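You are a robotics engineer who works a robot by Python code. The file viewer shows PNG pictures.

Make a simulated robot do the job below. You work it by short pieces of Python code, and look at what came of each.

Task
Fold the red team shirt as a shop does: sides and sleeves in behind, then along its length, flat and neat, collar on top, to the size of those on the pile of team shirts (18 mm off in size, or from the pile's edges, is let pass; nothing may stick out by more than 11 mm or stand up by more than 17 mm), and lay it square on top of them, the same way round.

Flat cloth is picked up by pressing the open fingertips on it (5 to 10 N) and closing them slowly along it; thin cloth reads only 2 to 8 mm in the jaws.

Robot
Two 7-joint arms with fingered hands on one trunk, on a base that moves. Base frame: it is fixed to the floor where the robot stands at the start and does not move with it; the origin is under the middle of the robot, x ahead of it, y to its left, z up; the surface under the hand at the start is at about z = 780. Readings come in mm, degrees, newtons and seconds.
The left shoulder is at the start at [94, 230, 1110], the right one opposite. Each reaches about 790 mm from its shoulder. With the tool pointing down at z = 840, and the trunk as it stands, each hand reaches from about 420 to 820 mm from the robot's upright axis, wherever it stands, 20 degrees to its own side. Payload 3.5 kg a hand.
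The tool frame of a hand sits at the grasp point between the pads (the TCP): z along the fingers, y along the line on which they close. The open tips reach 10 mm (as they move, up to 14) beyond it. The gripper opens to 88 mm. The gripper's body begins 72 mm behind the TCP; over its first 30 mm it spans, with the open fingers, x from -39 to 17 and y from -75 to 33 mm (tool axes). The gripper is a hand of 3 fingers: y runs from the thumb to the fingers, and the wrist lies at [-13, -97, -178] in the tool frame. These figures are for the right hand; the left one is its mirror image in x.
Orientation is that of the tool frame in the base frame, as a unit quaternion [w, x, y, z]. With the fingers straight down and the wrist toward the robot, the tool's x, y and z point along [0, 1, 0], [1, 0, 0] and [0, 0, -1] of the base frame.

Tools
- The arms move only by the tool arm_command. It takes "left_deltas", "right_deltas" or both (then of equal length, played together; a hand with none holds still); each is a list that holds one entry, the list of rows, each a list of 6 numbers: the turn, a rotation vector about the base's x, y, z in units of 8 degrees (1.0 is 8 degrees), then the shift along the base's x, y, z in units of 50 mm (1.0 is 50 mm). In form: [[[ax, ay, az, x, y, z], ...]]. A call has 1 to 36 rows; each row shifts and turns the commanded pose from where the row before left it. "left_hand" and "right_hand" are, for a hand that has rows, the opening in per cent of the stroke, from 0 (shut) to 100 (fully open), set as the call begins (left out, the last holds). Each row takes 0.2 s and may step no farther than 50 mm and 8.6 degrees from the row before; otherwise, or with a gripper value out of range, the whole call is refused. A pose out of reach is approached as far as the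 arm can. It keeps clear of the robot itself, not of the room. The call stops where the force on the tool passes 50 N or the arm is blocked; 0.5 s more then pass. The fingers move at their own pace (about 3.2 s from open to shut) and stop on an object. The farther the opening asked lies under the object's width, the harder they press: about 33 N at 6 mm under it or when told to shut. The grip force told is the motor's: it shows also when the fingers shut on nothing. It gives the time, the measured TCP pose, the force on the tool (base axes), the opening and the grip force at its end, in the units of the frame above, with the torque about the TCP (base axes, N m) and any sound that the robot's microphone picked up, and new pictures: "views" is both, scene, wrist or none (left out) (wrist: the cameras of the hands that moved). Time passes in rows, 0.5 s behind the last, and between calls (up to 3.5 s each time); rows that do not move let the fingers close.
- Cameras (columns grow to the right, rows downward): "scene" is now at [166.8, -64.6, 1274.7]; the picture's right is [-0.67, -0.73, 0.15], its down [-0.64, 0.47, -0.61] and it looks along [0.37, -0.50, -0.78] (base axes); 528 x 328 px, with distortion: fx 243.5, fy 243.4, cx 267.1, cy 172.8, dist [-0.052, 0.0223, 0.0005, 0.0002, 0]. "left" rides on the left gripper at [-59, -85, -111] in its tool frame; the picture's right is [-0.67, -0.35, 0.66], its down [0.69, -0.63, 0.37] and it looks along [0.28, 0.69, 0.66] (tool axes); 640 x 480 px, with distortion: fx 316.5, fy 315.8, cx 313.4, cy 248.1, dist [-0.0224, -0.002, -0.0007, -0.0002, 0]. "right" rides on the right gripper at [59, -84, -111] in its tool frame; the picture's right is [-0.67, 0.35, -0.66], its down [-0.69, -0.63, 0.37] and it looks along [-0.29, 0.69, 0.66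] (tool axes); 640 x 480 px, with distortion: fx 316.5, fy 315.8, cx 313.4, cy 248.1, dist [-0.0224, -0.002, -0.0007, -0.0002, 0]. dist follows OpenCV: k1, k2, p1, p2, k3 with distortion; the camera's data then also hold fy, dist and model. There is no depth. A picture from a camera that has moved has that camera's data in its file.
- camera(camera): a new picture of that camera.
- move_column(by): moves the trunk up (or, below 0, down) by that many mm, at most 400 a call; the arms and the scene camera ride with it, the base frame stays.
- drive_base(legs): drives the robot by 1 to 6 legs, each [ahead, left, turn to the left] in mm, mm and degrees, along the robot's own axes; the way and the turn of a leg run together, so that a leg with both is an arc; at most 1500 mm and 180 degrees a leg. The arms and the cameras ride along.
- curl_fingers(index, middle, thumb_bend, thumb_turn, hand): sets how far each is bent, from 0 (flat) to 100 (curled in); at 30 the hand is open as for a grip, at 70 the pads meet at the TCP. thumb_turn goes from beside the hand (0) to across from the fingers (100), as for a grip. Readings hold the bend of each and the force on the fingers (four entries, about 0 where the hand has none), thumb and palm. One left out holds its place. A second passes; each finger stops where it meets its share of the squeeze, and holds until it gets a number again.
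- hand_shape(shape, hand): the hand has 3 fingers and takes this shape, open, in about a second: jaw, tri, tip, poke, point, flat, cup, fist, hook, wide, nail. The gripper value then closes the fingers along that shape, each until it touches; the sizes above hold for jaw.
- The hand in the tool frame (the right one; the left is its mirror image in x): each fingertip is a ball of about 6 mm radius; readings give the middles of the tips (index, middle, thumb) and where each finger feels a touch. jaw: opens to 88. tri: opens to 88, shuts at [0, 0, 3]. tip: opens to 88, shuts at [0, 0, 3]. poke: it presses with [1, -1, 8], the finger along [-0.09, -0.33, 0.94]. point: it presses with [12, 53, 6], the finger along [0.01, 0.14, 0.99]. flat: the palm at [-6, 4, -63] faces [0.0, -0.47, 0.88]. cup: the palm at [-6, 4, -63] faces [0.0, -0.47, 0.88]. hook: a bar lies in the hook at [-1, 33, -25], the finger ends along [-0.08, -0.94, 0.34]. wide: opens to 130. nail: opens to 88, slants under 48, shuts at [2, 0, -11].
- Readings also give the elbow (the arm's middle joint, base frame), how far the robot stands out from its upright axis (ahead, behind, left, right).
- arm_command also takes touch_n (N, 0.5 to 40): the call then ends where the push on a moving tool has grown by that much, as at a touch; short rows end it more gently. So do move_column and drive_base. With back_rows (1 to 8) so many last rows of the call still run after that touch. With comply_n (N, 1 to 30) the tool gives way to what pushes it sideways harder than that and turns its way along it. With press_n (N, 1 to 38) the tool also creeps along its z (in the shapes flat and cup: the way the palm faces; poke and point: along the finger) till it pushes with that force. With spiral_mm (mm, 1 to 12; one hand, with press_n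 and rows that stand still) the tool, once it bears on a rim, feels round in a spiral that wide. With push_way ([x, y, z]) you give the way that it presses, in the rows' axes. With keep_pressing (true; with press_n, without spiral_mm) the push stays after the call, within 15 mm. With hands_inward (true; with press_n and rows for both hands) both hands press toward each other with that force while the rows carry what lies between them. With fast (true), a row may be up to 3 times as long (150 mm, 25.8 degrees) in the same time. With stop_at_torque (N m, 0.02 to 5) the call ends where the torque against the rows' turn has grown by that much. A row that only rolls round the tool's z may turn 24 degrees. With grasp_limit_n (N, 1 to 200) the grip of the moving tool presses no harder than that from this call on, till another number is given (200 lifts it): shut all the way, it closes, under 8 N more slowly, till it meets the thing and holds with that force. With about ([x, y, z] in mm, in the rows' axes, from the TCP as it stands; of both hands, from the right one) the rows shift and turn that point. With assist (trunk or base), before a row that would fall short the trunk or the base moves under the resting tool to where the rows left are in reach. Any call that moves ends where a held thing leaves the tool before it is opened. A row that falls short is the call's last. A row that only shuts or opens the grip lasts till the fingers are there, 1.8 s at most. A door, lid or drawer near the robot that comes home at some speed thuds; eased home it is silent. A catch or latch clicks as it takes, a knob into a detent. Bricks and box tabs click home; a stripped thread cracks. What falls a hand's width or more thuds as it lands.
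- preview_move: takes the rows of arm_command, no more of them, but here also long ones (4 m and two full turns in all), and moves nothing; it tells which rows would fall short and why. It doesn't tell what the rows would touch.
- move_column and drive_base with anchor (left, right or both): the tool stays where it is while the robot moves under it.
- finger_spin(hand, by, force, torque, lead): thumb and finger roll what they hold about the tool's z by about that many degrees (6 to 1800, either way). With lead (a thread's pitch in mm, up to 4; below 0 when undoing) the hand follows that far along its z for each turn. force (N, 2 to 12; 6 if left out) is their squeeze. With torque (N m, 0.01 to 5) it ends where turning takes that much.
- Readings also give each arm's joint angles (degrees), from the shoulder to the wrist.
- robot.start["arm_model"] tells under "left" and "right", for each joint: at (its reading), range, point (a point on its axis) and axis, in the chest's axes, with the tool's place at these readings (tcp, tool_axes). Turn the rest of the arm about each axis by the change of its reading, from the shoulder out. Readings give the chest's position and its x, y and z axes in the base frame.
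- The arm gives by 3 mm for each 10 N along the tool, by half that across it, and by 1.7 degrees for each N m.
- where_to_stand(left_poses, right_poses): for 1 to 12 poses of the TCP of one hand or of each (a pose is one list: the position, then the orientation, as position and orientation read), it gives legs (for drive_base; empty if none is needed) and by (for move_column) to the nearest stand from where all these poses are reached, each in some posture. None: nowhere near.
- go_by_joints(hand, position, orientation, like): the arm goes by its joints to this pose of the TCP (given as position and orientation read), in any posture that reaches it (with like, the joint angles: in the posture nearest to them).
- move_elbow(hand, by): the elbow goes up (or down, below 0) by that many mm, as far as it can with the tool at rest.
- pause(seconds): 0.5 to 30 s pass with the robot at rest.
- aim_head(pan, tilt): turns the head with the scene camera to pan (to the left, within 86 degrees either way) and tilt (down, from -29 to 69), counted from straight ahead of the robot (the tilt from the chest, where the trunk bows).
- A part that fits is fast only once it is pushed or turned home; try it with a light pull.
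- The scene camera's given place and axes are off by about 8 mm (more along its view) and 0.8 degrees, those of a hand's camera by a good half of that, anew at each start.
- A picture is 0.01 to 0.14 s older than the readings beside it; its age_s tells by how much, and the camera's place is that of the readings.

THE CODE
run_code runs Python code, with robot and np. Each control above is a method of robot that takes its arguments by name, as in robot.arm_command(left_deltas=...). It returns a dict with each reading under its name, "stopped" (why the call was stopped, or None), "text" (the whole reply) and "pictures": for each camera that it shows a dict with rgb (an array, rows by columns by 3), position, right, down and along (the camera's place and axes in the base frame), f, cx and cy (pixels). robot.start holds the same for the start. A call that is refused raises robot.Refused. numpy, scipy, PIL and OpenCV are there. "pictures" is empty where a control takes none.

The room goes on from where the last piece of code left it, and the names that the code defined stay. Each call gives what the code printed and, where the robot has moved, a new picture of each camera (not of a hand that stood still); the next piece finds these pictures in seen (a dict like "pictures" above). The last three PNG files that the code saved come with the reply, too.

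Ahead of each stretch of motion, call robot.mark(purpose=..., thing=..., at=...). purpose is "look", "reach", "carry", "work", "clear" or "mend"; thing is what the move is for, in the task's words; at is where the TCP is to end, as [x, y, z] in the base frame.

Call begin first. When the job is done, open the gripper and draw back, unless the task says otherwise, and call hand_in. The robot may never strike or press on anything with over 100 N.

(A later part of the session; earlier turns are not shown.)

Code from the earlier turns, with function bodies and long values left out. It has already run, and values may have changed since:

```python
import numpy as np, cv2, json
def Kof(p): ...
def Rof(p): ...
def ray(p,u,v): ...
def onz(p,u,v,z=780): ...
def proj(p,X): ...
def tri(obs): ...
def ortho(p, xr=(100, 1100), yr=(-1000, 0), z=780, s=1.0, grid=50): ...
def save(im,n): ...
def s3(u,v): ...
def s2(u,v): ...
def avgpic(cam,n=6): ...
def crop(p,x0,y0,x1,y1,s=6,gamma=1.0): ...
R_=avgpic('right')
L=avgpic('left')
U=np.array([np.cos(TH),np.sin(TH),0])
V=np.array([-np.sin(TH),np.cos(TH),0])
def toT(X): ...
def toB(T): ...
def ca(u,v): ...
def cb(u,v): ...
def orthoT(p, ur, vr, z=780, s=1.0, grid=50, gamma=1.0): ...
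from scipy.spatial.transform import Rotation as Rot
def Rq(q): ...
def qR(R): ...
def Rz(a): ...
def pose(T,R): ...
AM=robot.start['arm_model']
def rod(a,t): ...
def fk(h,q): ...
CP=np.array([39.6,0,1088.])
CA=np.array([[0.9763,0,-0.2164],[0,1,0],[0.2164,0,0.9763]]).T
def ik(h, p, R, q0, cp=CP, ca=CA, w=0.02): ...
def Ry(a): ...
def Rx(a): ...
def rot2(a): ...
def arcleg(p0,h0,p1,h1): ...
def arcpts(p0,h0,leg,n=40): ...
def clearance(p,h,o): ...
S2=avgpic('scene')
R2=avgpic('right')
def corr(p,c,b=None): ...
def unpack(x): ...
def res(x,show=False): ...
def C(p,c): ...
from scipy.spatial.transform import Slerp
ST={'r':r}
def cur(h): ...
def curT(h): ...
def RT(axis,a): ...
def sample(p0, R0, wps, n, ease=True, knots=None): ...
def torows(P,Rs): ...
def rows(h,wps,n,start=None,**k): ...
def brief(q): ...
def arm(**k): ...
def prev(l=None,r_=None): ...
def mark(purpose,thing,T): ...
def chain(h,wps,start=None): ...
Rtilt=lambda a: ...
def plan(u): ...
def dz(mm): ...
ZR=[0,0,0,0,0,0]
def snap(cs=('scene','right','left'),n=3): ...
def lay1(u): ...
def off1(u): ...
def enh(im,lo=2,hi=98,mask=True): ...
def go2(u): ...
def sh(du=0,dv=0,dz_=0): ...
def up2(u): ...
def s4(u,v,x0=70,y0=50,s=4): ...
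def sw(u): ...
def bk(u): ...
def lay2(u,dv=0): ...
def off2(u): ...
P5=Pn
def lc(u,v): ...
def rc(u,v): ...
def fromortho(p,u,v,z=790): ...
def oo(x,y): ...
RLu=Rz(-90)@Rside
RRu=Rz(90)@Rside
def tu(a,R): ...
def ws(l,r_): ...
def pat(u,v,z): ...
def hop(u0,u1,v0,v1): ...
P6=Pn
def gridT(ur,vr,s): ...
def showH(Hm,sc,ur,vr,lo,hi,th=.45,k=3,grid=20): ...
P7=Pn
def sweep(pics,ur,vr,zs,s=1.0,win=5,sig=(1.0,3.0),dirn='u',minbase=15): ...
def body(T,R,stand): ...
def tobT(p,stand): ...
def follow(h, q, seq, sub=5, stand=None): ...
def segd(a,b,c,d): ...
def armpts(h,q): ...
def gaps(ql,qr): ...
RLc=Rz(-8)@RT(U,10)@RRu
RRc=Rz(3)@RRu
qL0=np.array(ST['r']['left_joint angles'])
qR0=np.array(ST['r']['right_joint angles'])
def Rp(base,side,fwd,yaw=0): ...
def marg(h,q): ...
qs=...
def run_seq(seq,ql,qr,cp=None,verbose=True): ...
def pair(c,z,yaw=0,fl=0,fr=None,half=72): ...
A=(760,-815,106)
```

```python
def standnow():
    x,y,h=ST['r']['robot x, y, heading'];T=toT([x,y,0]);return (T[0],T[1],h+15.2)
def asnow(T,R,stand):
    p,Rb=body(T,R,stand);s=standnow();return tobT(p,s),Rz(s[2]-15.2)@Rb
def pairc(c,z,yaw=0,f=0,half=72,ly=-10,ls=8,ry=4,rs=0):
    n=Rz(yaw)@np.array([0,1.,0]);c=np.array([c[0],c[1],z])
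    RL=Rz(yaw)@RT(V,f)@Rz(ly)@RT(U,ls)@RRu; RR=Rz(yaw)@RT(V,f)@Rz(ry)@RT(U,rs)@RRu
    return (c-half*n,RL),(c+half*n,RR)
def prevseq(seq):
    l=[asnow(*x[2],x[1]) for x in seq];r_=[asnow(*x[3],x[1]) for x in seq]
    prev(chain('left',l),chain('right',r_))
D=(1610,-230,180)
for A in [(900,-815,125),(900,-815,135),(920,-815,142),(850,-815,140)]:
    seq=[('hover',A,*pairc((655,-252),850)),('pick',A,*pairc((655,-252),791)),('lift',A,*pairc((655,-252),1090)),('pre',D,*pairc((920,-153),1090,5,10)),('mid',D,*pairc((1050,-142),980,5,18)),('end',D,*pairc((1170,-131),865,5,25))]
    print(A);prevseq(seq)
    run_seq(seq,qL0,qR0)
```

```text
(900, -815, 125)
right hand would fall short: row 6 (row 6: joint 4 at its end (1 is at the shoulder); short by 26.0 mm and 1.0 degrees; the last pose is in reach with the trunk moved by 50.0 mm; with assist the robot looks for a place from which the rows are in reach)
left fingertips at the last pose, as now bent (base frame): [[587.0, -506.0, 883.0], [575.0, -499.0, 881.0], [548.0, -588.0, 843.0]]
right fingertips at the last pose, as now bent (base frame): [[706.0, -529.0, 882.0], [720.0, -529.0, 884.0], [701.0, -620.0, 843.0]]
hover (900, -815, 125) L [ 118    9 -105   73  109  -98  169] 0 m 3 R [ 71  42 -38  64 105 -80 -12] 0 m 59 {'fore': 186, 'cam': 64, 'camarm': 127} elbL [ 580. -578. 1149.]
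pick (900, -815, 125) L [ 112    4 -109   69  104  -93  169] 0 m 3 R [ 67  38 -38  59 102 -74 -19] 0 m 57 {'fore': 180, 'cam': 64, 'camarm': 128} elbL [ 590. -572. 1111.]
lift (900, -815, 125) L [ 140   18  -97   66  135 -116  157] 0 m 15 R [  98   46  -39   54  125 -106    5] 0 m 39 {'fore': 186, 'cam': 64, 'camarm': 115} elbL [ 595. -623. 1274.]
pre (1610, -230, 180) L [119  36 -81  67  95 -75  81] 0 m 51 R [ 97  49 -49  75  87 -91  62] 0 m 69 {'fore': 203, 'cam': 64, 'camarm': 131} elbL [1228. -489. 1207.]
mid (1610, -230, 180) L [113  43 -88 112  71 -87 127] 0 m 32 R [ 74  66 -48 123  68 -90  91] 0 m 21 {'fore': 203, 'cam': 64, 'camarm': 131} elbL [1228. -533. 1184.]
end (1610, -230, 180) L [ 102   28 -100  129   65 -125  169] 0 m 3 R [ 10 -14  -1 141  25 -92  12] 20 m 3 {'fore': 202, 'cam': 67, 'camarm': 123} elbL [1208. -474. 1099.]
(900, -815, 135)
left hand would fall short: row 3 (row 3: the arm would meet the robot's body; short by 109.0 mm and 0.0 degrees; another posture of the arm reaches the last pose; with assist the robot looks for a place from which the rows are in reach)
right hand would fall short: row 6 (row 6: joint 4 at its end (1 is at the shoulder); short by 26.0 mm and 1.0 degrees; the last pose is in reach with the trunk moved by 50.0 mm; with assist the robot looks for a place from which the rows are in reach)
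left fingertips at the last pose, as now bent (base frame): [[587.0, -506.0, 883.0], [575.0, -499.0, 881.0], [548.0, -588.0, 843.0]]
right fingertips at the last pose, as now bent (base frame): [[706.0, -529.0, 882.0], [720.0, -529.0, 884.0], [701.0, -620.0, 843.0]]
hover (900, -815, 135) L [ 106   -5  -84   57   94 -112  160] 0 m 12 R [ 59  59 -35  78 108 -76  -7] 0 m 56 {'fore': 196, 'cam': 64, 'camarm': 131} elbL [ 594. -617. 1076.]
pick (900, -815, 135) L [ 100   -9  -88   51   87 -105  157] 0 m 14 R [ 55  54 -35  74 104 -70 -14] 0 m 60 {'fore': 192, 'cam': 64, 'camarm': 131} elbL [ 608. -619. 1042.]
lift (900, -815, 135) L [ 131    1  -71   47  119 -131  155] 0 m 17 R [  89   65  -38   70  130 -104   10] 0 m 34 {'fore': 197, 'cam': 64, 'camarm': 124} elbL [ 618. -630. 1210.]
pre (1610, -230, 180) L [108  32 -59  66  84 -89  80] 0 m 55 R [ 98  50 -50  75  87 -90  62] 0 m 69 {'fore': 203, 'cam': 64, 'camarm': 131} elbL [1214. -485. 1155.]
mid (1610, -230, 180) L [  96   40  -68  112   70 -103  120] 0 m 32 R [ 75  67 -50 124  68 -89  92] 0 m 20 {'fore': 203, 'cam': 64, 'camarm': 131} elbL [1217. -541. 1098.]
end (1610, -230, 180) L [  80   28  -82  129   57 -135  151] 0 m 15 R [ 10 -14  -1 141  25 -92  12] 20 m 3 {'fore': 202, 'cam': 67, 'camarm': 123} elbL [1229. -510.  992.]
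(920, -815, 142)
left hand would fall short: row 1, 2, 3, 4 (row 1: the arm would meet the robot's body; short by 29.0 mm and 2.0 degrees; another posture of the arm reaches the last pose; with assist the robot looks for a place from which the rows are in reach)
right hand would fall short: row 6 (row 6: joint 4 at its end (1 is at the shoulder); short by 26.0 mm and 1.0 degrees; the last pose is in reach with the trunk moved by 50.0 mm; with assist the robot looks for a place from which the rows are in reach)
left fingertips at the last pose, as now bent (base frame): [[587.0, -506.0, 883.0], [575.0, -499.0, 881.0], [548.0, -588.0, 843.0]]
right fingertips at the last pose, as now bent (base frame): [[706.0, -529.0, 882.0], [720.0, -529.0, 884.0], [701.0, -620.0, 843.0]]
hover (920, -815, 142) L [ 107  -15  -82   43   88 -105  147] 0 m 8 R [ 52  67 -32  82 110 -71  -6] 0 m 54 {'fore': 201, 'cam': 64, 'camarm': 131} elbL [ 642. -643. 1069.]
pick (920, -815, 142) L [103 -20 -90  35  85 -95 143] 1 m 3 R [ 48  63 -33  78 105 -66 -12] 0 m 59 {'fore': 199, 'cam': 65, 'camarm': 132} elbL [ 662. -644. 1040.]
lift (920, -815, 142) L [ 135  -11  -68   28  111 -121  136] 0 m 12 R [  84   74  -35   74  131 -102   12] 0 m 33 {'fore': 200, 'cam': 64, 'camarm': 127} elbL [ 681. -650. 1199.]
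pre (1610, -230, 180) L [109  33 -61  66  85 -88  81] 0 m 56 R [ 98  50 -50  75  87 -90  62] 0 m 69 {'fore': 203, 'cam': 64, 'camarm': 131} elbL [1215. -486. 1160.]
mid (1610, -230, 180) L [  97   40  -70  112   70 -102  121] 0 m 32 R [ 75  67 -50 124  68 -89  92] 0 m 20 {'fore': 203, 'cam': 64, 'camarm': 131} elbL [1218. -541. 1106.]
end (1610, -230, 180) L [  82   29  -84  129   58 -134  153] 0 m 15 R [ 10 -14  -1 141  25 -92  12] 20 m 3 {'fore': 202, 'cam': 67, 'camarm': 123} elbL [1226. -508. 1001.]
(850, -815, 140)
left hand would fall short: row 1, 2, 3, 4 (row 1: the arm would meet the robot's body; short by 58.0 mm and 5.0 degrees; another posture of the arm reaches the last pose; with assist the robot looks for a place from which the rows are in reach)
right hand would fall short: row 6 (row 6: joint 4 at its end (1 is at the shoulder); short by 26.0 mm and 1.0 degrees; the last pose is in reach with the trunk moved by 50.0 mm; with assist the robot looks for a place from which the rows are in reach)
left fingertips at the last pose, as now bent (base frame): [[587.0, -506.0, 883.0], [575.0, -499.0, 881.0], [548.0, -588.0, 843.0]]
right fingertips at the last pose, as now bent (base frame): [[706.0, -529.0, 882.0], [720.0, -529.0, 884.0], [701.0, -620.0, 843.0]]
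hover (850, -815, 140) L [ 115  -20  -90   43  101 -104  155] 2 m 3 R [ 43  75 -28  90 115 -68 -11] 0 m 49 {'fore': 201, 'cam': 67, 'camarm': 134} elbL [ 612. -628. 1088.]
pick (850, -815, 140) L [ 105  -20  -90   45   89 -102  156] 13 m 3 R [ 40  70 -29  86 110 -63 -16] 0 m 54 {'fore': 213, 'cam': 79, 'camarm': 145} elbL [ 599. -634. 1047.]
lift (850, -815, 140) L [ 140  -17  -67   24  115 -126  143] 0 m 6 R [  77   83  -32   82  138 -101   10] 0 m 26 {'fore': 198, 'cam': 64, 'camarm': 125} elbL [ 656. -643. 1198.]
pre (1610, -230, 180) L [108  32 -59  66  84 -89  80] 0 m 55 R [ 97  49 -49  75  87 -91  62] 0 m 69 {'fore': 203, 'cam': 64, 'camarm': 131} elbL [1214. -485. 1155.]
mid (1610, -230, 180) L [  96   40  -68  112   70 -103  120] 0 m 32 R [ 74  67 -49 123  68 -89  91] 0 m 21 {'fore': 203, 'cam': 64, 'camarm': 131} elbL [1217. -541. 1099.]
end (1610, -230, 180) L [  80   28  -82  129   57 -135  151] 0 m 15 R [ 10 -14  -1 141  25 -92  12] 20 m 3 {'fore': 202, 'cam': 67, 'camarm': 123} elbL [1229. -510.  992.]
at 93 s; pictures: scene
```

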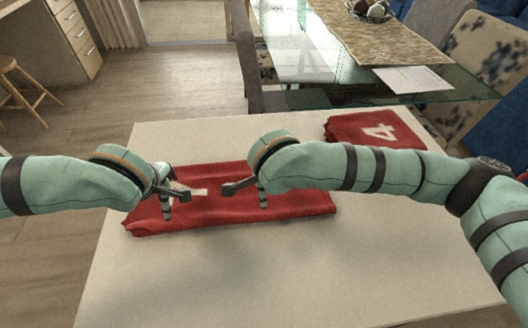

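```python
def prevseq(seq):
    l=[asnow(*x[2],x[1]) for x in seq];r_=[asnow(*x[3],x[1]) for x in seq]
    t=robot.preview_move(left_deltas=[chain('left',l)],right_deltas=[chain('right',r_)])['text']
    print('   ',' | '.join(x[:170] for x in t.split('\n') if 'fingertips' not in x))
for A in [(820,-815,115),(820,-815,120),(860,-815,118),(860,-815,123),(900,-815,125)]:
    print(A);prevseq([('hover',A,*pairc((655,-252),850)),('pick',A,*pairc((655,-252),791)),('p',A,*pairc((570,-252),880)),('p',A,*pairc((530,-252),940)),('lift',A,*pairc((540,-252),1040)),('lift',A,*pairc((700,-300),1060))])
A=(860,-815,120)
for D in [(1640,-260,172),(1660,-260,175),(1690,-260,175),(1660,-200,180)]:
    print(D);prevseq([('lift',A,*pairc((700,-300),1060)),('pre',D,*pairc((1100,-370),1050,0,0)),('pre',D,*pairc((910,-350),1045,5,10)),('pre',D,*pairc((900,-153),1040,5,12)),('mid',D,*pairc((1050,-142),980,5,18)),('end',D,*pairc((1170,-131),865,5,27)),('off',D,*pairc((1190,-131),895,5,25))])
for n,o in {'chairback_top':[(C(S2,'scene'),*s3(1412,30)),(C(L,'left'),*s2(405,130))],'chairback_top2':[(C(R_,'right'),*s2(821,72)),(C(S2,'scene'),*s3(1584,115))]}.items():
    X,e=tri(o);print(n,toT(X).round(0),e)
for z in(0,450): print(z,toT(onz(C(S2,'scene'),*s3(1345,450),z)).round(0),toT(onz(C(R2,'right'),*s2(730,535),z)).round(0))
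```

```text
(820, -815, 115)
    left hand would fall short: row 1, 2, 3 (row 1: the arm would meet the robot's body; short by 21.0 mm and 6.0 degrees; the last pose is in reach with the trunk moved by - | right hand would fall short: row 5 (row 5: the arm is stretched; short by 68.0 mm and 0.0 degrees; another posture of the arm reaches the last pose; with assist the robot
(820, -815, 120)
    left hand would fall short: row 1, 2, 3 (row 1: the arm would meet the robot's body; short by 22.0 mm and 5.0 degrees; the last pose is in reach with the trunk moved by -
(860, -815, 118)
    left hand would fall short: row 2 (row 2: the arm would meet the robot's body; short by 53.0 mm and 0.0 degrees; the last pose is in reach with the trunk moved by -50.0 m | right hand would fall short: row 4, 5 (row 4: the arm is stretched; short by 37.0 mm and 0.0 degrees; another posture of the arm reaches the last pose; with assist the ro
(860, -815, 123)
    every row is in reach
(900, -815, 125)
    right hand would fall short: row 4, 5 (row 4: the arm is stretched; short by 27.0 mm and 0.0 degrees; another posture of the arm reaches the last pose; with assist the ro
(1640, -260, 172)
    right hand would fall short: row 3 (row 3: the arm is stretched; short by 22.0 mm and 1.0 degrees; another posture of the arm reaches the last pose; with assist the robot
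(1660, -260, 175)
    right hand would fall short: row 3, 4 (row 3: the arm is stretched; short by 26.0 mm and 1.0 degrees; another posture of the arm reaches the last pose; with assist the ro
(1690, -260, 175)
    right hand would fall short: row 3, 4 (row 3: the arm is stretched; short by 67.0 mm and 4.0 degrees; another posture of the arm reaches the last pose; with assist the ro
(1660, -200, 180)
    right hand would fall short: row 3 (row 3: the arm is stretched; short by 34.0 mm and 2.0 degrees; another posture of the arm reaches the last pose; with assist the robot
chairback_top [1833.  530.  951.] [5.3, 5.3]
chairback_top2 [1641.   72.  987.] [8.5, 8.5]
0 [2333.  491.    0.] [1943.  941.    0.]
450 [1747.  103.  450.] [1589.  389.  450.]
at 96 s; pictures: scene
```

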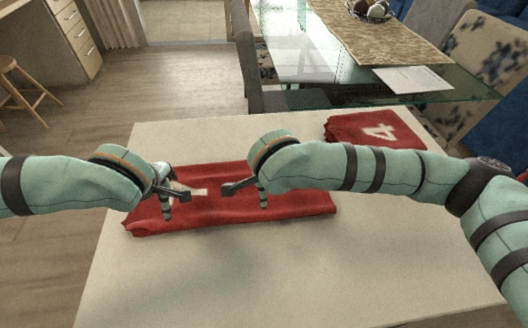

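```python
s=standnow();print(s)
mark("reach","red team shirt",(655,-252,840))
q=robot.drive_base(legs=[arcleg(np.array(s[:2]),s[2],(862,-815),124)]);ST['r']=q;brief(q);print(standnow(),q['stands out'])
Pn=snap(n=6);P8=Pn
save(orthoT(Pn['scene'],(330,1330),(-600,100),z=790,s=1.4,gamma=.7),'b.png')
```

```text
(np.float64(653.4780553431102), np.float64(-812.0743323027682), 89.0)
t 98.7 stopped None {}
left T [ 467.5 -456.5  848.9] zT [ 0. -0. -1.] yT [-0.57  0.82 -0.  ] F_T [-0.2 -0.1  0.1] w 87.9 g 0.1 ff [0.0, 0.0, 0.1, 0.0, 0.0, 0.0] q [ 88.  61. -82. 121.  72. -88. 116.]
right T [ 623.4 -347.8  849.2] zT [ 0. -0. -1.] yT [-0.57  0.82 -0.01] F_T [ 0.8 -1.4  1.4] w 81.8 g 0.0 ff [0.1, 0.0, 0.1, 0.0, 0.0, 0.0] q [  76.   42.  -62.  113.   74. -110.  116.]
(np.float64(865.5148964885955), np.float64(-812.9097944768138), 123.60000000000001) [590.0, 240.0, 480.0, 410.0]
at 102 s; pictures: scene, right, left, b.png
```

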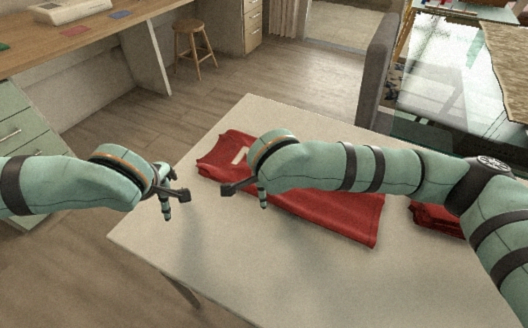

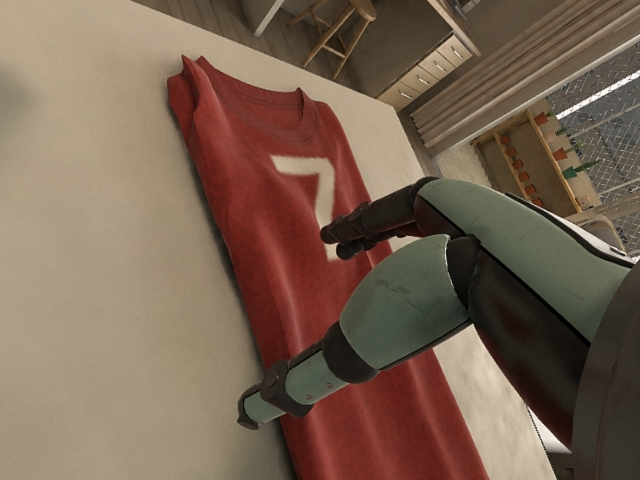

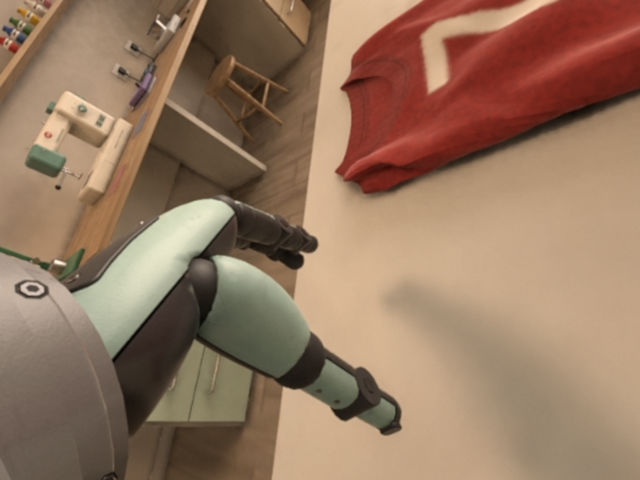

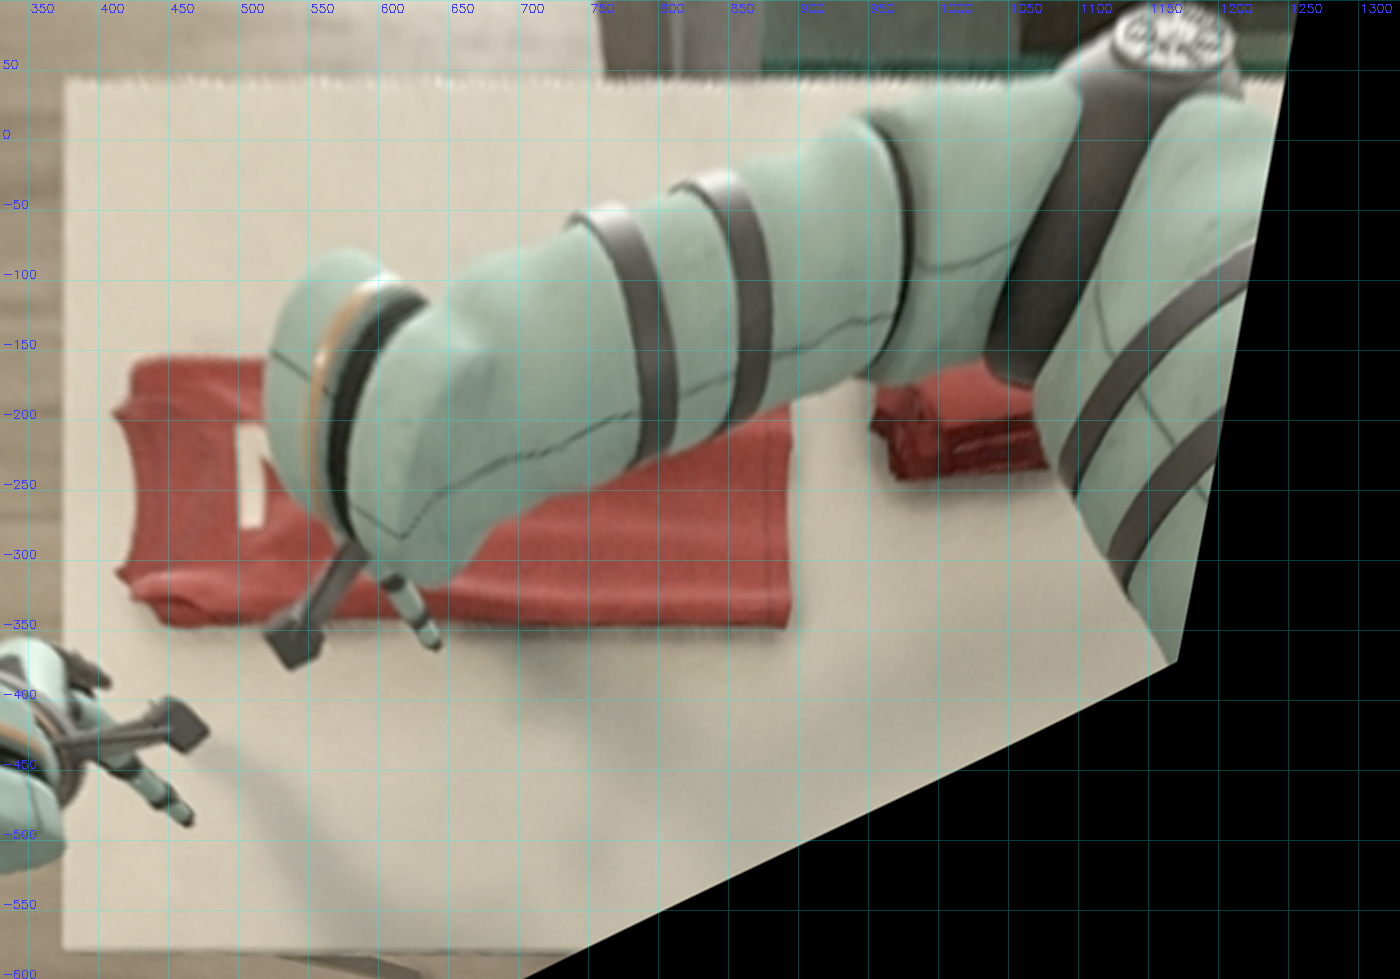

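```python
a=orthoT(Pn['left'],(380,660),(-380,-130),z=784,s=2.8,grid=20,gamma=.6);b_=orthoT(Pn['right'],(380,660),(-380,-130),z=784,s=2.8,grid=20,gamma=.6)
save(np.hstack([a,b_]),'a.png')
ur,vr=(380,700),(-370,-130)
Hm,sc,UU,VV=sweep([P8['left'],P8['right'],P7['left'],P7['right']],ur,vr,np.arange(778,820,1.0),dirn='uv');save(showH(Hm,sc,ur,vr,779,814,th=.3,k=4),'b.png')
for n,o in {'colNear':[(Pn['left'],335,171),(Pn['right'],201,56)],'colFar':[(Pn['left'],340,88),(Pn['right'],299,87)],'pleattop':[(Pn['left'],343,179),(Pn['right'],182,54)],'pleatlow':[(Pn['left'],363,193),(Pn['right'],167,79)],'7a':[(Pn['left'],428,94),(Pn['right'],270,156)]}.items():
    X,e=tri(o);print(n,toT(X).round(1),e)
save(np.vstack([orthoT(P['right'],(760,960),(-370,-130),z=786,s=2.5,grid=20,gamma=.6) for P in (P5,P6)]),'c.png')
```

```text
colNear [ 406.2 -303.   781.9] [0.7, 0.7]
colFar [ 403.5 -186.   782. ] [0.7, 0.7]
pleattop [ 429.4 -331.9  797.3] [0.8, 0.8]
pleatlow [ 437.4 -338.3  778.8] [0.7, 0.7]
7a [ 503.5 -275.6  790.2] [0.6, 0.6]
at 102 s; pictures: a.png, b.png, c.png
```

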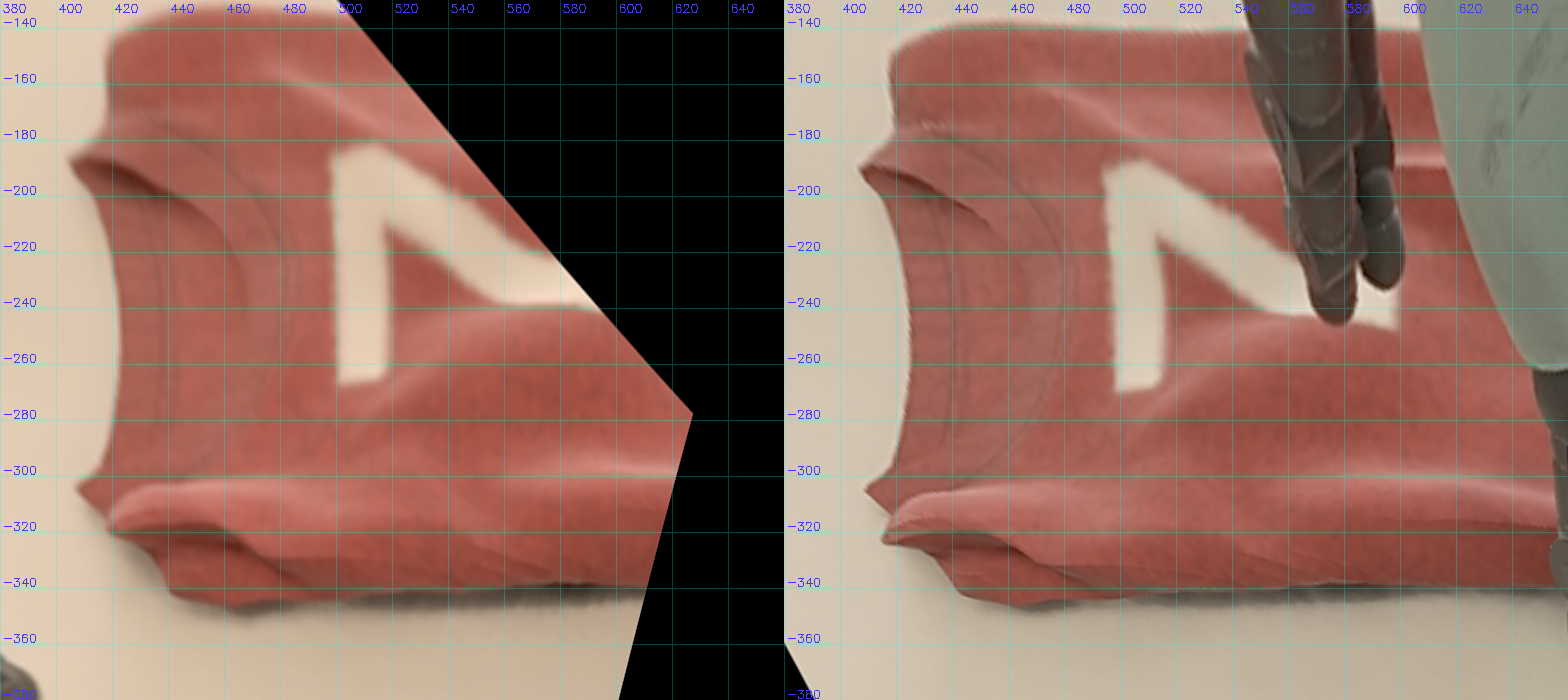

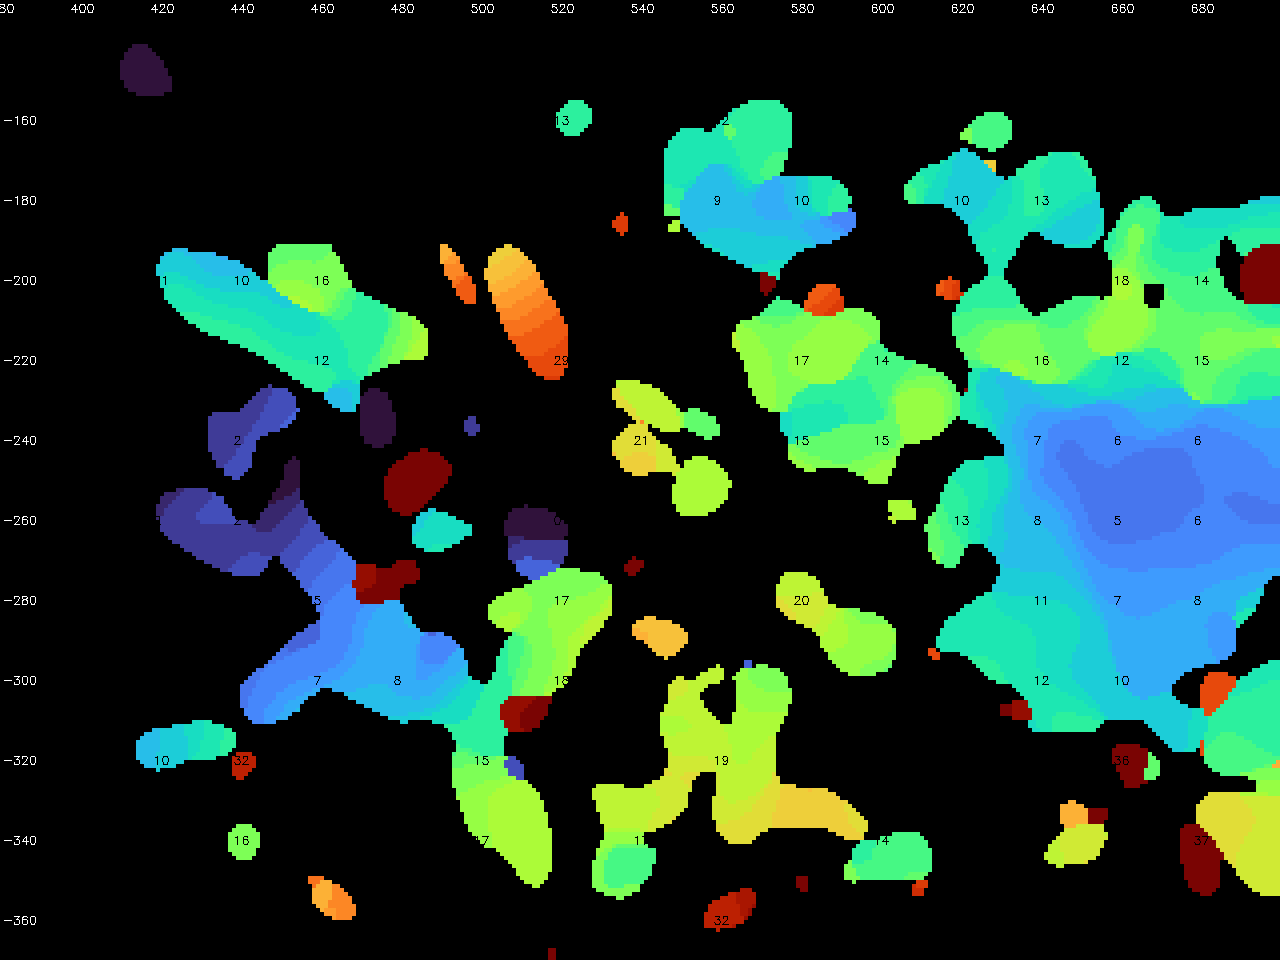

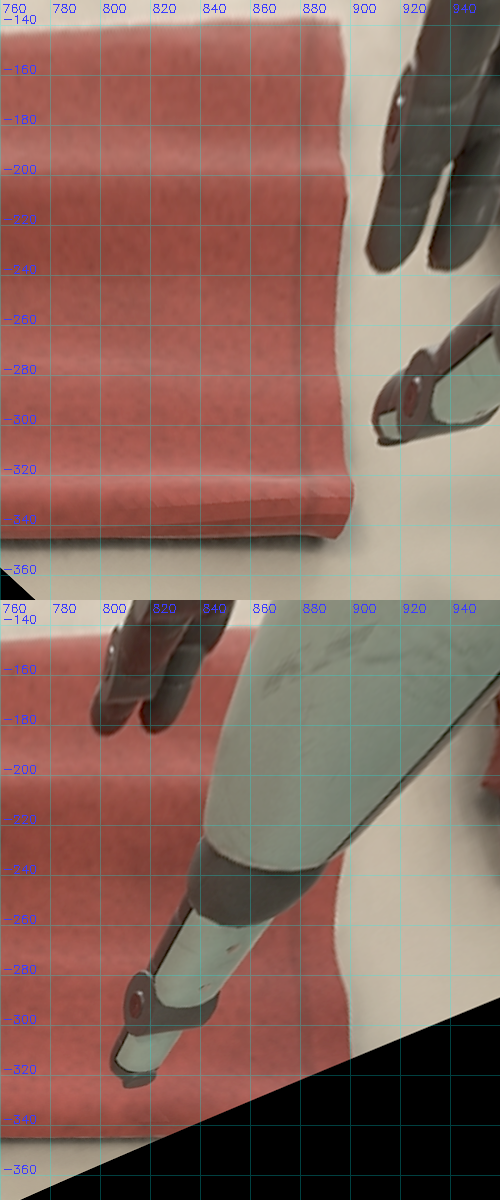

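```python
A=standnow()
def pc(c,z,yaw=0,f=0): return pairc(c,z,yaw,f,half=71)
def both(wps,n,**k): return rows('left',[w[0] for w in wps],n,**k),rows('right',[w[1] for w in wps],n,**k)
l_,r_=both([pc((653,-249),845),pc((653,-249),815)],15)
prev(l_,r_)
prevseq([('hover',A,*pc((653,-249),845)),('pick',A,*pc((653,-249),791)),('p',A,*pc((570,-249),880)),('p',A,*pc((535,-249),935)),('lift',A,*pc((545,-249),1040))])
print(max(np.linalg.norm(np.array(x)[:,:3],axis=1).max() for x in (l_,r_)))
```

```text
every row is in reach
left fingertips at the last pose, as now bent (base frame): [[504.0, -454.0, 814.0], [497.0, -466.0, 810.0], [592.0, -501.0, 814.0]]
right fingertips at the last pose, as now bent (base frame): [[535.0, -339.0, 812.0], [536.0, -325.0, 812.0], [633.0, -353.0, 814.0]]
    every row is in reach
0.6623436924723053
at 104 s; pictures: scene
```

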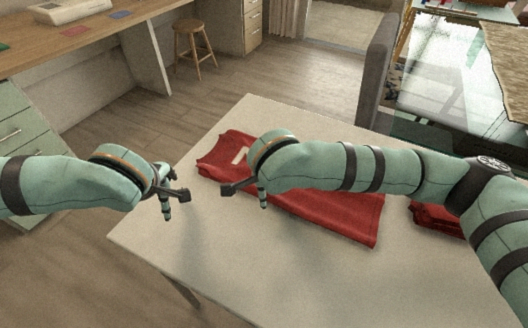

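```python
def camgap(wl,wr,n,**k):
    Pl,Rl=sample(*cur('left'),wl,n,**k);Pr,Rr=sample(*cur('right'),wr,n,**k)
    return np.linalg.norm(Pl+Rl.apply([-59,-85,-111])-Pr-Rr.apply([59,-84,-111]),axis=1).round(0)
W=[pc((653,-249),845),pc((653,-249),815)]
g=camgap([w[0] for w in W],[w[1] for w in W],15);print(g)
if g.min()>52:
    mark("reach","red team shirt",(653,-178,815))
    q=arm(left_deltas=l_,right_deltas=r_,left_hand=42,right_hand=42)
    Pn=snap(n=6);P9=Pn
    a=orthoT(Pn['left'],(380,760),(-400,-110),z=788,s=2.1,grid=20,gamma=.6);b_=orthoT(Pn['right'],(380,760),(-400,-110),z=788,s=2.1,grid=20,gamma=.6)
    save(np.hstack([a,b_]),'a.png')
```

```text
[72. 69. 61. 53. 47. 46. 47. 49. 52. 55. 57. 59. 61. 62. 62. 62.]
at 104 s; pictures: none, as the robot has not moved
```

```python
def camgap_rows(l_,r_):
    out=[]
    (pl,Rl),(pr,Rr)=cur('left'),cur('right')
    for a,b in zip(l_,r_):
        pl=pl+np.array(a[3:])*50;Rl=Rot.from_rotvec(np.radians(np.array(a[:3])*8)).as_matrix()@Rl
        pr=pr+np.array(b[3:])*50;Rr=Rot.from_rotvec(np.radians(np.array(b[:3])*8)).as_matrix()@Rr
        out.append(np.linalg.norm(pl+Rl@[-59,-85,-111]-pr-Rr@[59,-84,-111]))
    return np.round(out)
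l_=rows('left',[w[0] for w in W],16);r_=rows('right',[w[1] for w in W],12)+[ZR]*4
g=camgap_rows(l_,r_);print(g,np.linalg.norm(np.array(r_)[:,:3],axis=1).max())
if g.min()>55:
    mark("reach","red team shirt",(653,-178,815))
    q=arm(left_deltas=l_,right_deltas=r_,left_hand=42,right_hand=42)
    Pn=snap(n=6);P9=Pn
    a=orthoT(Pn['left'],(380,760),(-400,-110),z=788,s=2.1,grid=20,gamma=.6);b_=orthoT(Pn['right'],(380,760),(-400,-110),z=788,s=2.1,grid=20,gamma=.6)
    save(np.hstack([a,b_]),'a.png')
```

```text
[71. 71. 73. 77. 82. 87. 91. 94. 95. 92. 85. 81. 74. 70. 63. 62.] 0.8737299773038913
t 108.7 stopped None {"left joints allow a turn about the tool's z of": [190.0, 0.0], "right joints allow a turn about the tool's z of": [70.0, -40.0]}
left T [ 652.6 -319.3  815.5] zT [ 0.02  0.14 -0.99] yT [-0.98  0.17  0.  ] F_T [0.2 0.1 0.2] w 36.4 g 0.0 ff [0.0, 0.0, 0.1, 0.1, 0.0, 0.0] q [ 114.    4. -105.   70.  107. -100.  173.]
right T [ 653.4 -177.5  814.5] zT [ 0. -0. -1.] yT [-1.   -0.07 -0.  ] F_T [-0.5 -1.8  1.5] w 35.8 g 0.1 ff [0.0, 0.0, 0.0, 0.1, 0.1, 0.1] q [ 69.  45. -46.  66. 109. -72. -17.]
at 109 s; pictures: scene, right, left, a.png
```

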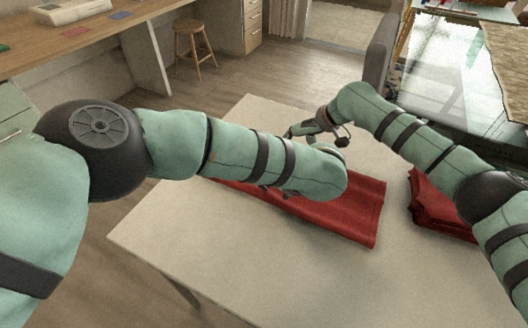

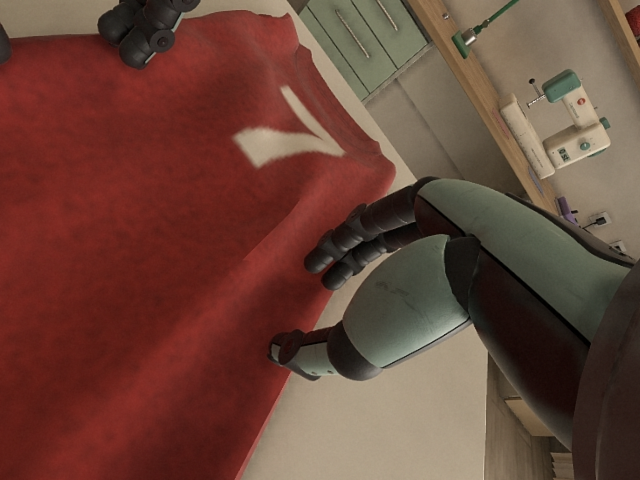

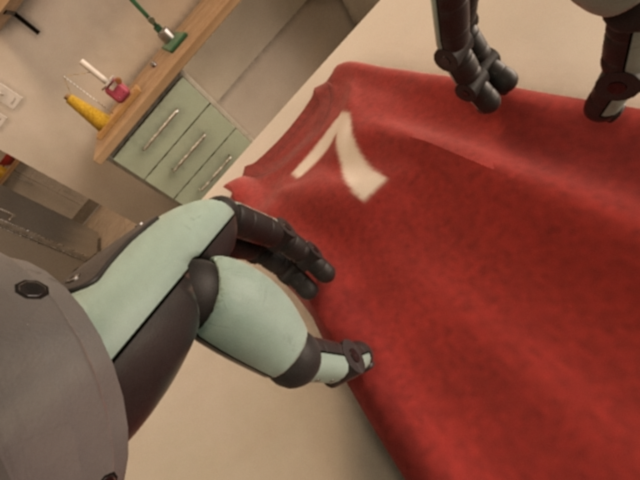

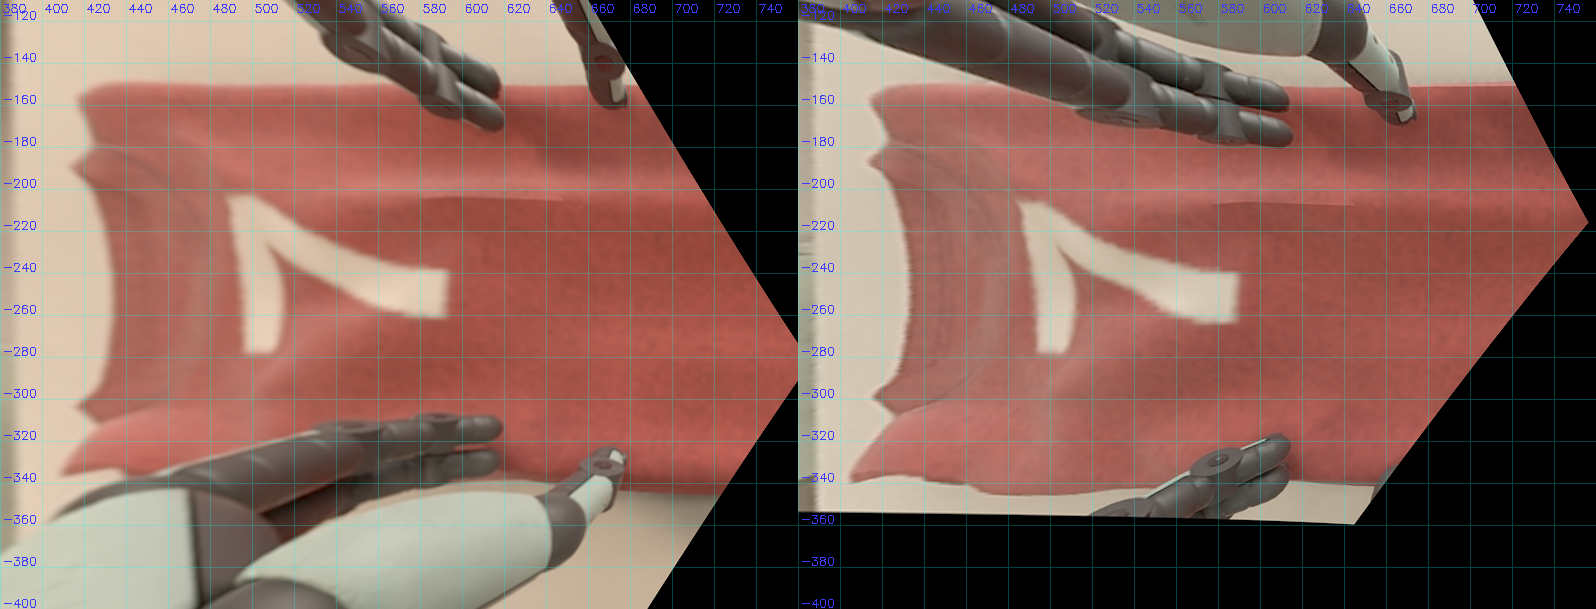

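```python
PL,PR=pc((653,-249),794)
l_=rows('left',[(PL[0]+np.array([0,-1,0]),PL[1])],4);r_=rows('right',[PR],4)
prev(l_+[dz(-3)],r_+[dz(-3)])
mark("reach","red team shirt",(653,-178,792))
q=arm(left_deltas=l_,right_deltas=r_)
q=arm(left_deltas=[ZR]*7,right_deltas=[ZR]*7,press_n=8)
if min(q['left_contact_force'][2],q['right_contact_force'][2])<5.5:
    q=arm(left_deltas=[ZR]*4,right_deltas=[ZR]*4,press_n=8)
print(q['left_fingertips'],q['right_fingertips'])
if min(q['left_contact_force'][2],q['right_contact_force'][2])>5:
    q=arm(left_deltas=[ZR]*3,right_deltas=[ZR]*3,press_n=8,left_hand=0,right_hand=0)
    print(q['left_fingertips'],q['right_fingertips'])
Pn=snap(n=5);P10=Pn
save(np.hstack([crop(Pn['left'],200,0,640,480,1.8,.5),crop(Pn['right'],0,0,440,480,1.8,.5)]),'a.png')
```

```text
every row is in reach
left fingertips at the last pose, as now bent (base frame): [[527.0, -466.0, 788.0], [521.0, -479.0, 786.0], [569.0, -492.0, 788.0]]
right fingertips at the last pose, as now bent (base frame): [[558.0, -343.0, 787.0], [561.0, -330.0, 788.0], [607.0, -347.0, 788.0]]
t 110.0 stopped None {"left joints allow a turn about the tool's z of": [200.0, 0.0], "right joints allow a turn about the tool's z of": [70.0, -30.0]}
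left T [ 653.4 -321.4  794.7] zT [ 0.03  0.13 -0.99] yT [-0.98  0.17 -0.  ] F_T [-0.6  0.7  3.6] w 36.7 g 0.0 ff [0.1, 0.0, 0.0, 0.0, 0.0, 0.0] q [ 111.    3. -106.   69.  105.  -98.  173.]
right T [ 652.4 -179.   794.2] zT [-0.  0. -1.] yT [-1.   -0.07  0.  ] F_T [ 0.4 -1.2  2.1] w 35.8 g 0.1 ff [0.0, 0.0, 0.0, 0.0, 0.0, 0.0] q [ 67.  44. -46.  65. 107. -70. -19.]
t 111.8 stopped None {'left_mean force': [-0.23, 0.42, 7.05], 'right_mean force': [0.12, -1.23, 5.17], "left joints allow a turn about the tool's z of": [200.0, 0.0], "right joints allow a turn about the tool's z of": [60.0, -30.0]}
left T [ 653.4 -321.3  794.3] zT [ 0.02  0.13 -0.99] yT [-0.98  0.17 -0.  ] F_T [-0.1  0.4  8.1] w 36.1 g 0.1 ff [0.0, 0.0, 0.0, 0.1, 0.0, 0.1] q [ 111.    3. -106.   68.  105.  -98.  173.]
right T [ 652.1 -178.5  792.1] zT [-0.  0. -1.] yT [-1.   -0.07  0.  ] F_T [ 0.3 -1.3  7.2] w 37.0 g 0.1 ff [0.1, 0.1, 0.1, 0.1, 0.0, 0.0] q [ 67.  43. -46.  64. 107. -70. -20.]
[[-5.3, 23.8, 2.3], [8.7, 23.0, 3.3], [0.0, -25.1, 3.7]] [[5.0, 23.9, 3.4], [-9.0, 24.5, 3.5], [-0.2, -25.1, 2.3]]
t 114.5 stopped None {'left_mean force': [0.12, 0.77, 8.4], 'right_mean force': [-0.09, -2.18, 7.52], "left joints allow a turn about the tool's z of": [200.0, 0.0], "right joints allow a turn about the tool's z of": [60.0, -30.0]}
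left T [ 653.7 -321.4  794.4] zT [ 0.03  0.14 -0.99] yT [-0.98  0.17 -0.  ] F_T [0.5 0.9 8.7] w 0.0 g 33.0 ff [0.0, 0.1, 0.0, 0.1, 0.0, 0.1] q [ 111.    3. -106.   68.  105.  -98.  173.]
right T [ 652.  -179.3  793.1] zT [-0.  0. -1.] yT [-1.   -0.07  0.  ] F_T [ 0.2 -2.4  8.6] w 0.0 g 33.3 ff [0.0, 0.1, 0.0, 0.0, 0.1, 0.1] q [ 67.  44. -46.  64. 107. -70. -19.]
[[-5.1, 1.8, 1.8], [10.2, 3.6, 2.7], [-1.4, -11.5, 3.7]] [[5.8, 0.8, 2.6], [-9.0, 3.2, 2.3], [-0.5, -12.6, 3.4]]
at 115 s; pictures: scene, right, left, a.png
```

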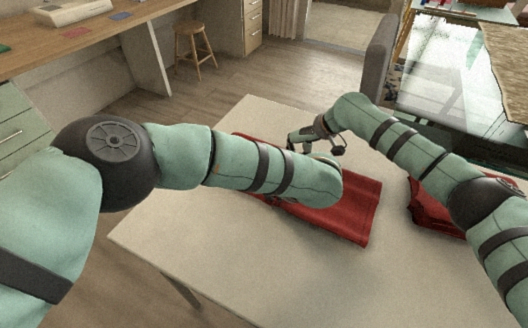

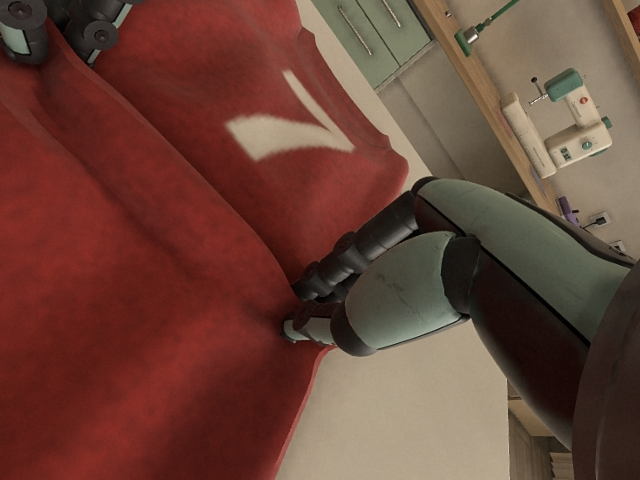

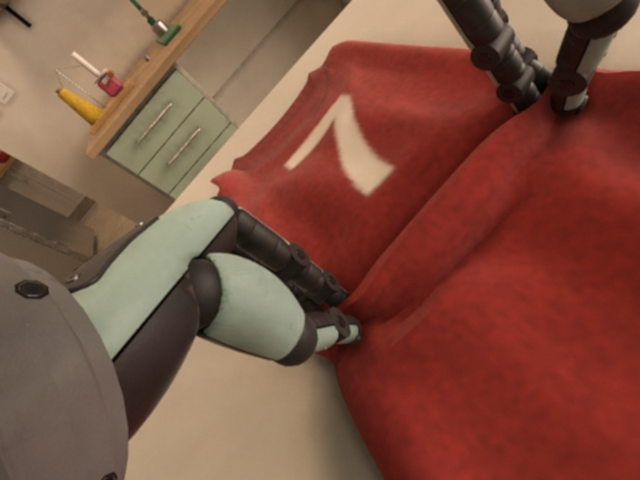

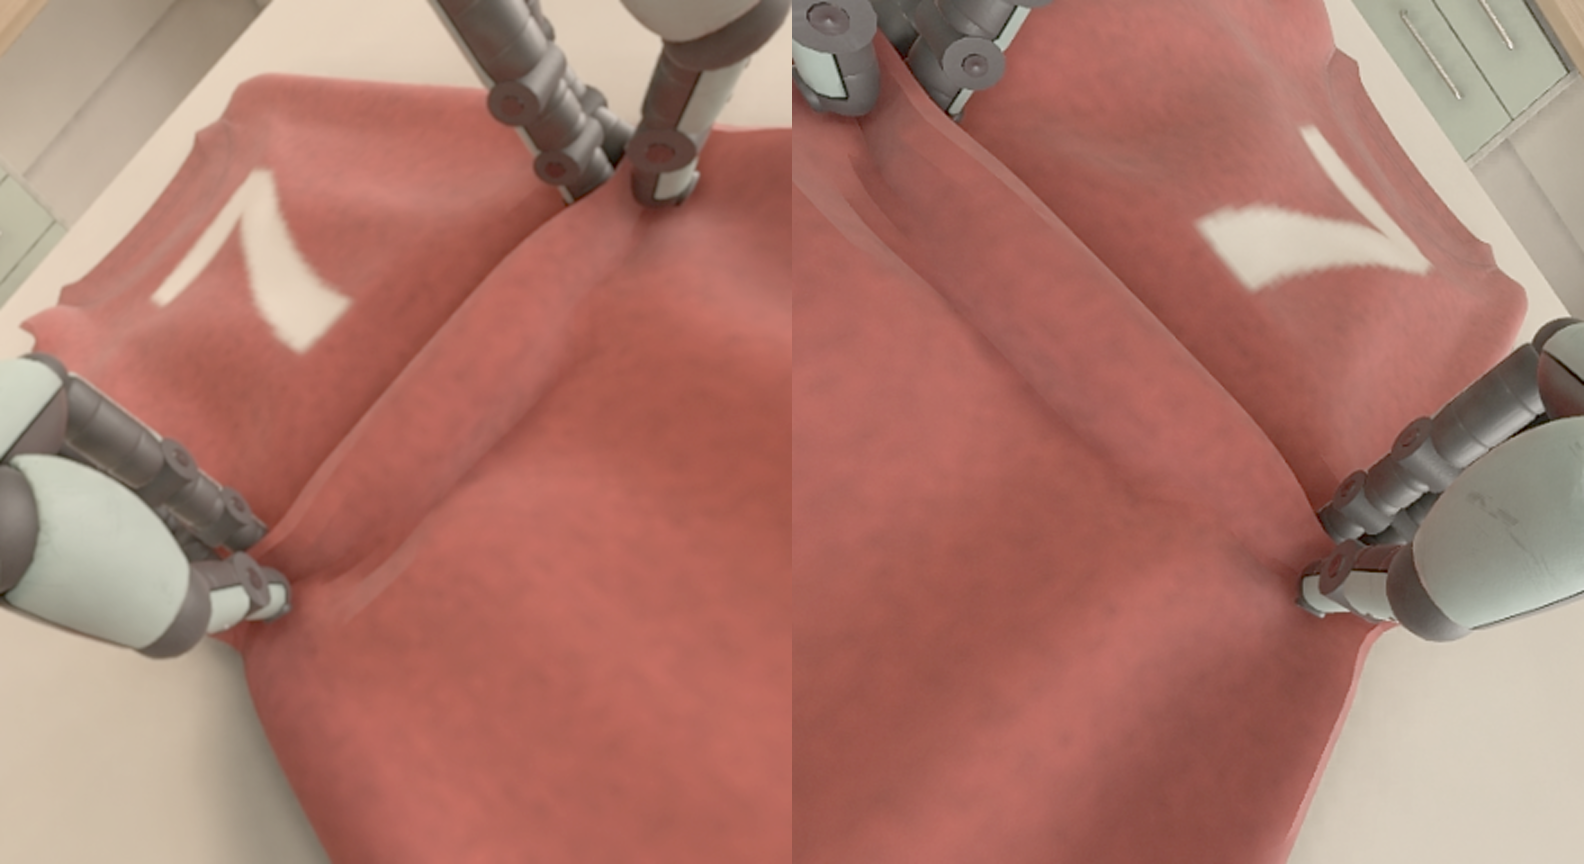

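```python
def pc(c,z,yaw=0,f=0): return pairc(c,z,yaw,f,half=71.5)
mark("work","red team shirt",(545,-178,1040))
l_,r_=both([pc((645,-250),815),pc((590,-250),870),pc((545,-250),930)],13)
prev(l_,r_)
q=arm(left_deltas=l_,right_deltas=r_)
Pn=snap(n=4)
save(crop(Pn['scene'],120,60,460,280,4,.6),'b.png')
```

```text
every row is in reach
left fingertips at the last pose, as now bent (base frame): [[442.0, -447.0, 925.0], [435.0, -460.0, 924.0], [452.0, -456.0, 924.0]]
right fingertips at the last pose, as now bent (base frame): [[478.0, -319.0, 923.0], [478.0, -305.0, 922.0], [493.0, -316.0, 922.0]]
t 118.5 stopped None {"left joints allow a turn about the tool's z of": [190.0, -30.0], "right joints allow a turn about the tool's z of": [60.0, -10.0]}
left T [ 544.3 -320.6  927.2] zT [ 0.03  0.13 -0.99] yT [-0.98  0.17 -0.  ] F_T [-0.6 -0.6 -0.3] w 0.0 g 32.9 ff [0.1, 0.1, 0.0, 0.0, 0.0, 0.0] q [ 120.   26. -101.   81.  111. -102.  162.]
right T [ 545.4 -177.9  925.2] zT [ 0.  0. -1.] yT [-1.   -0.07  0.  ] F_T [ 0.  -2.4  0.7] w 0.0 g 33.1 ff [0.1, 0.1, 0.1, 0.1, 0.1, 0.0] q [ 91.  30. -46.  40. 111. -83. -14.]
at 121 s; pictures: scene, right, left, b.png
```

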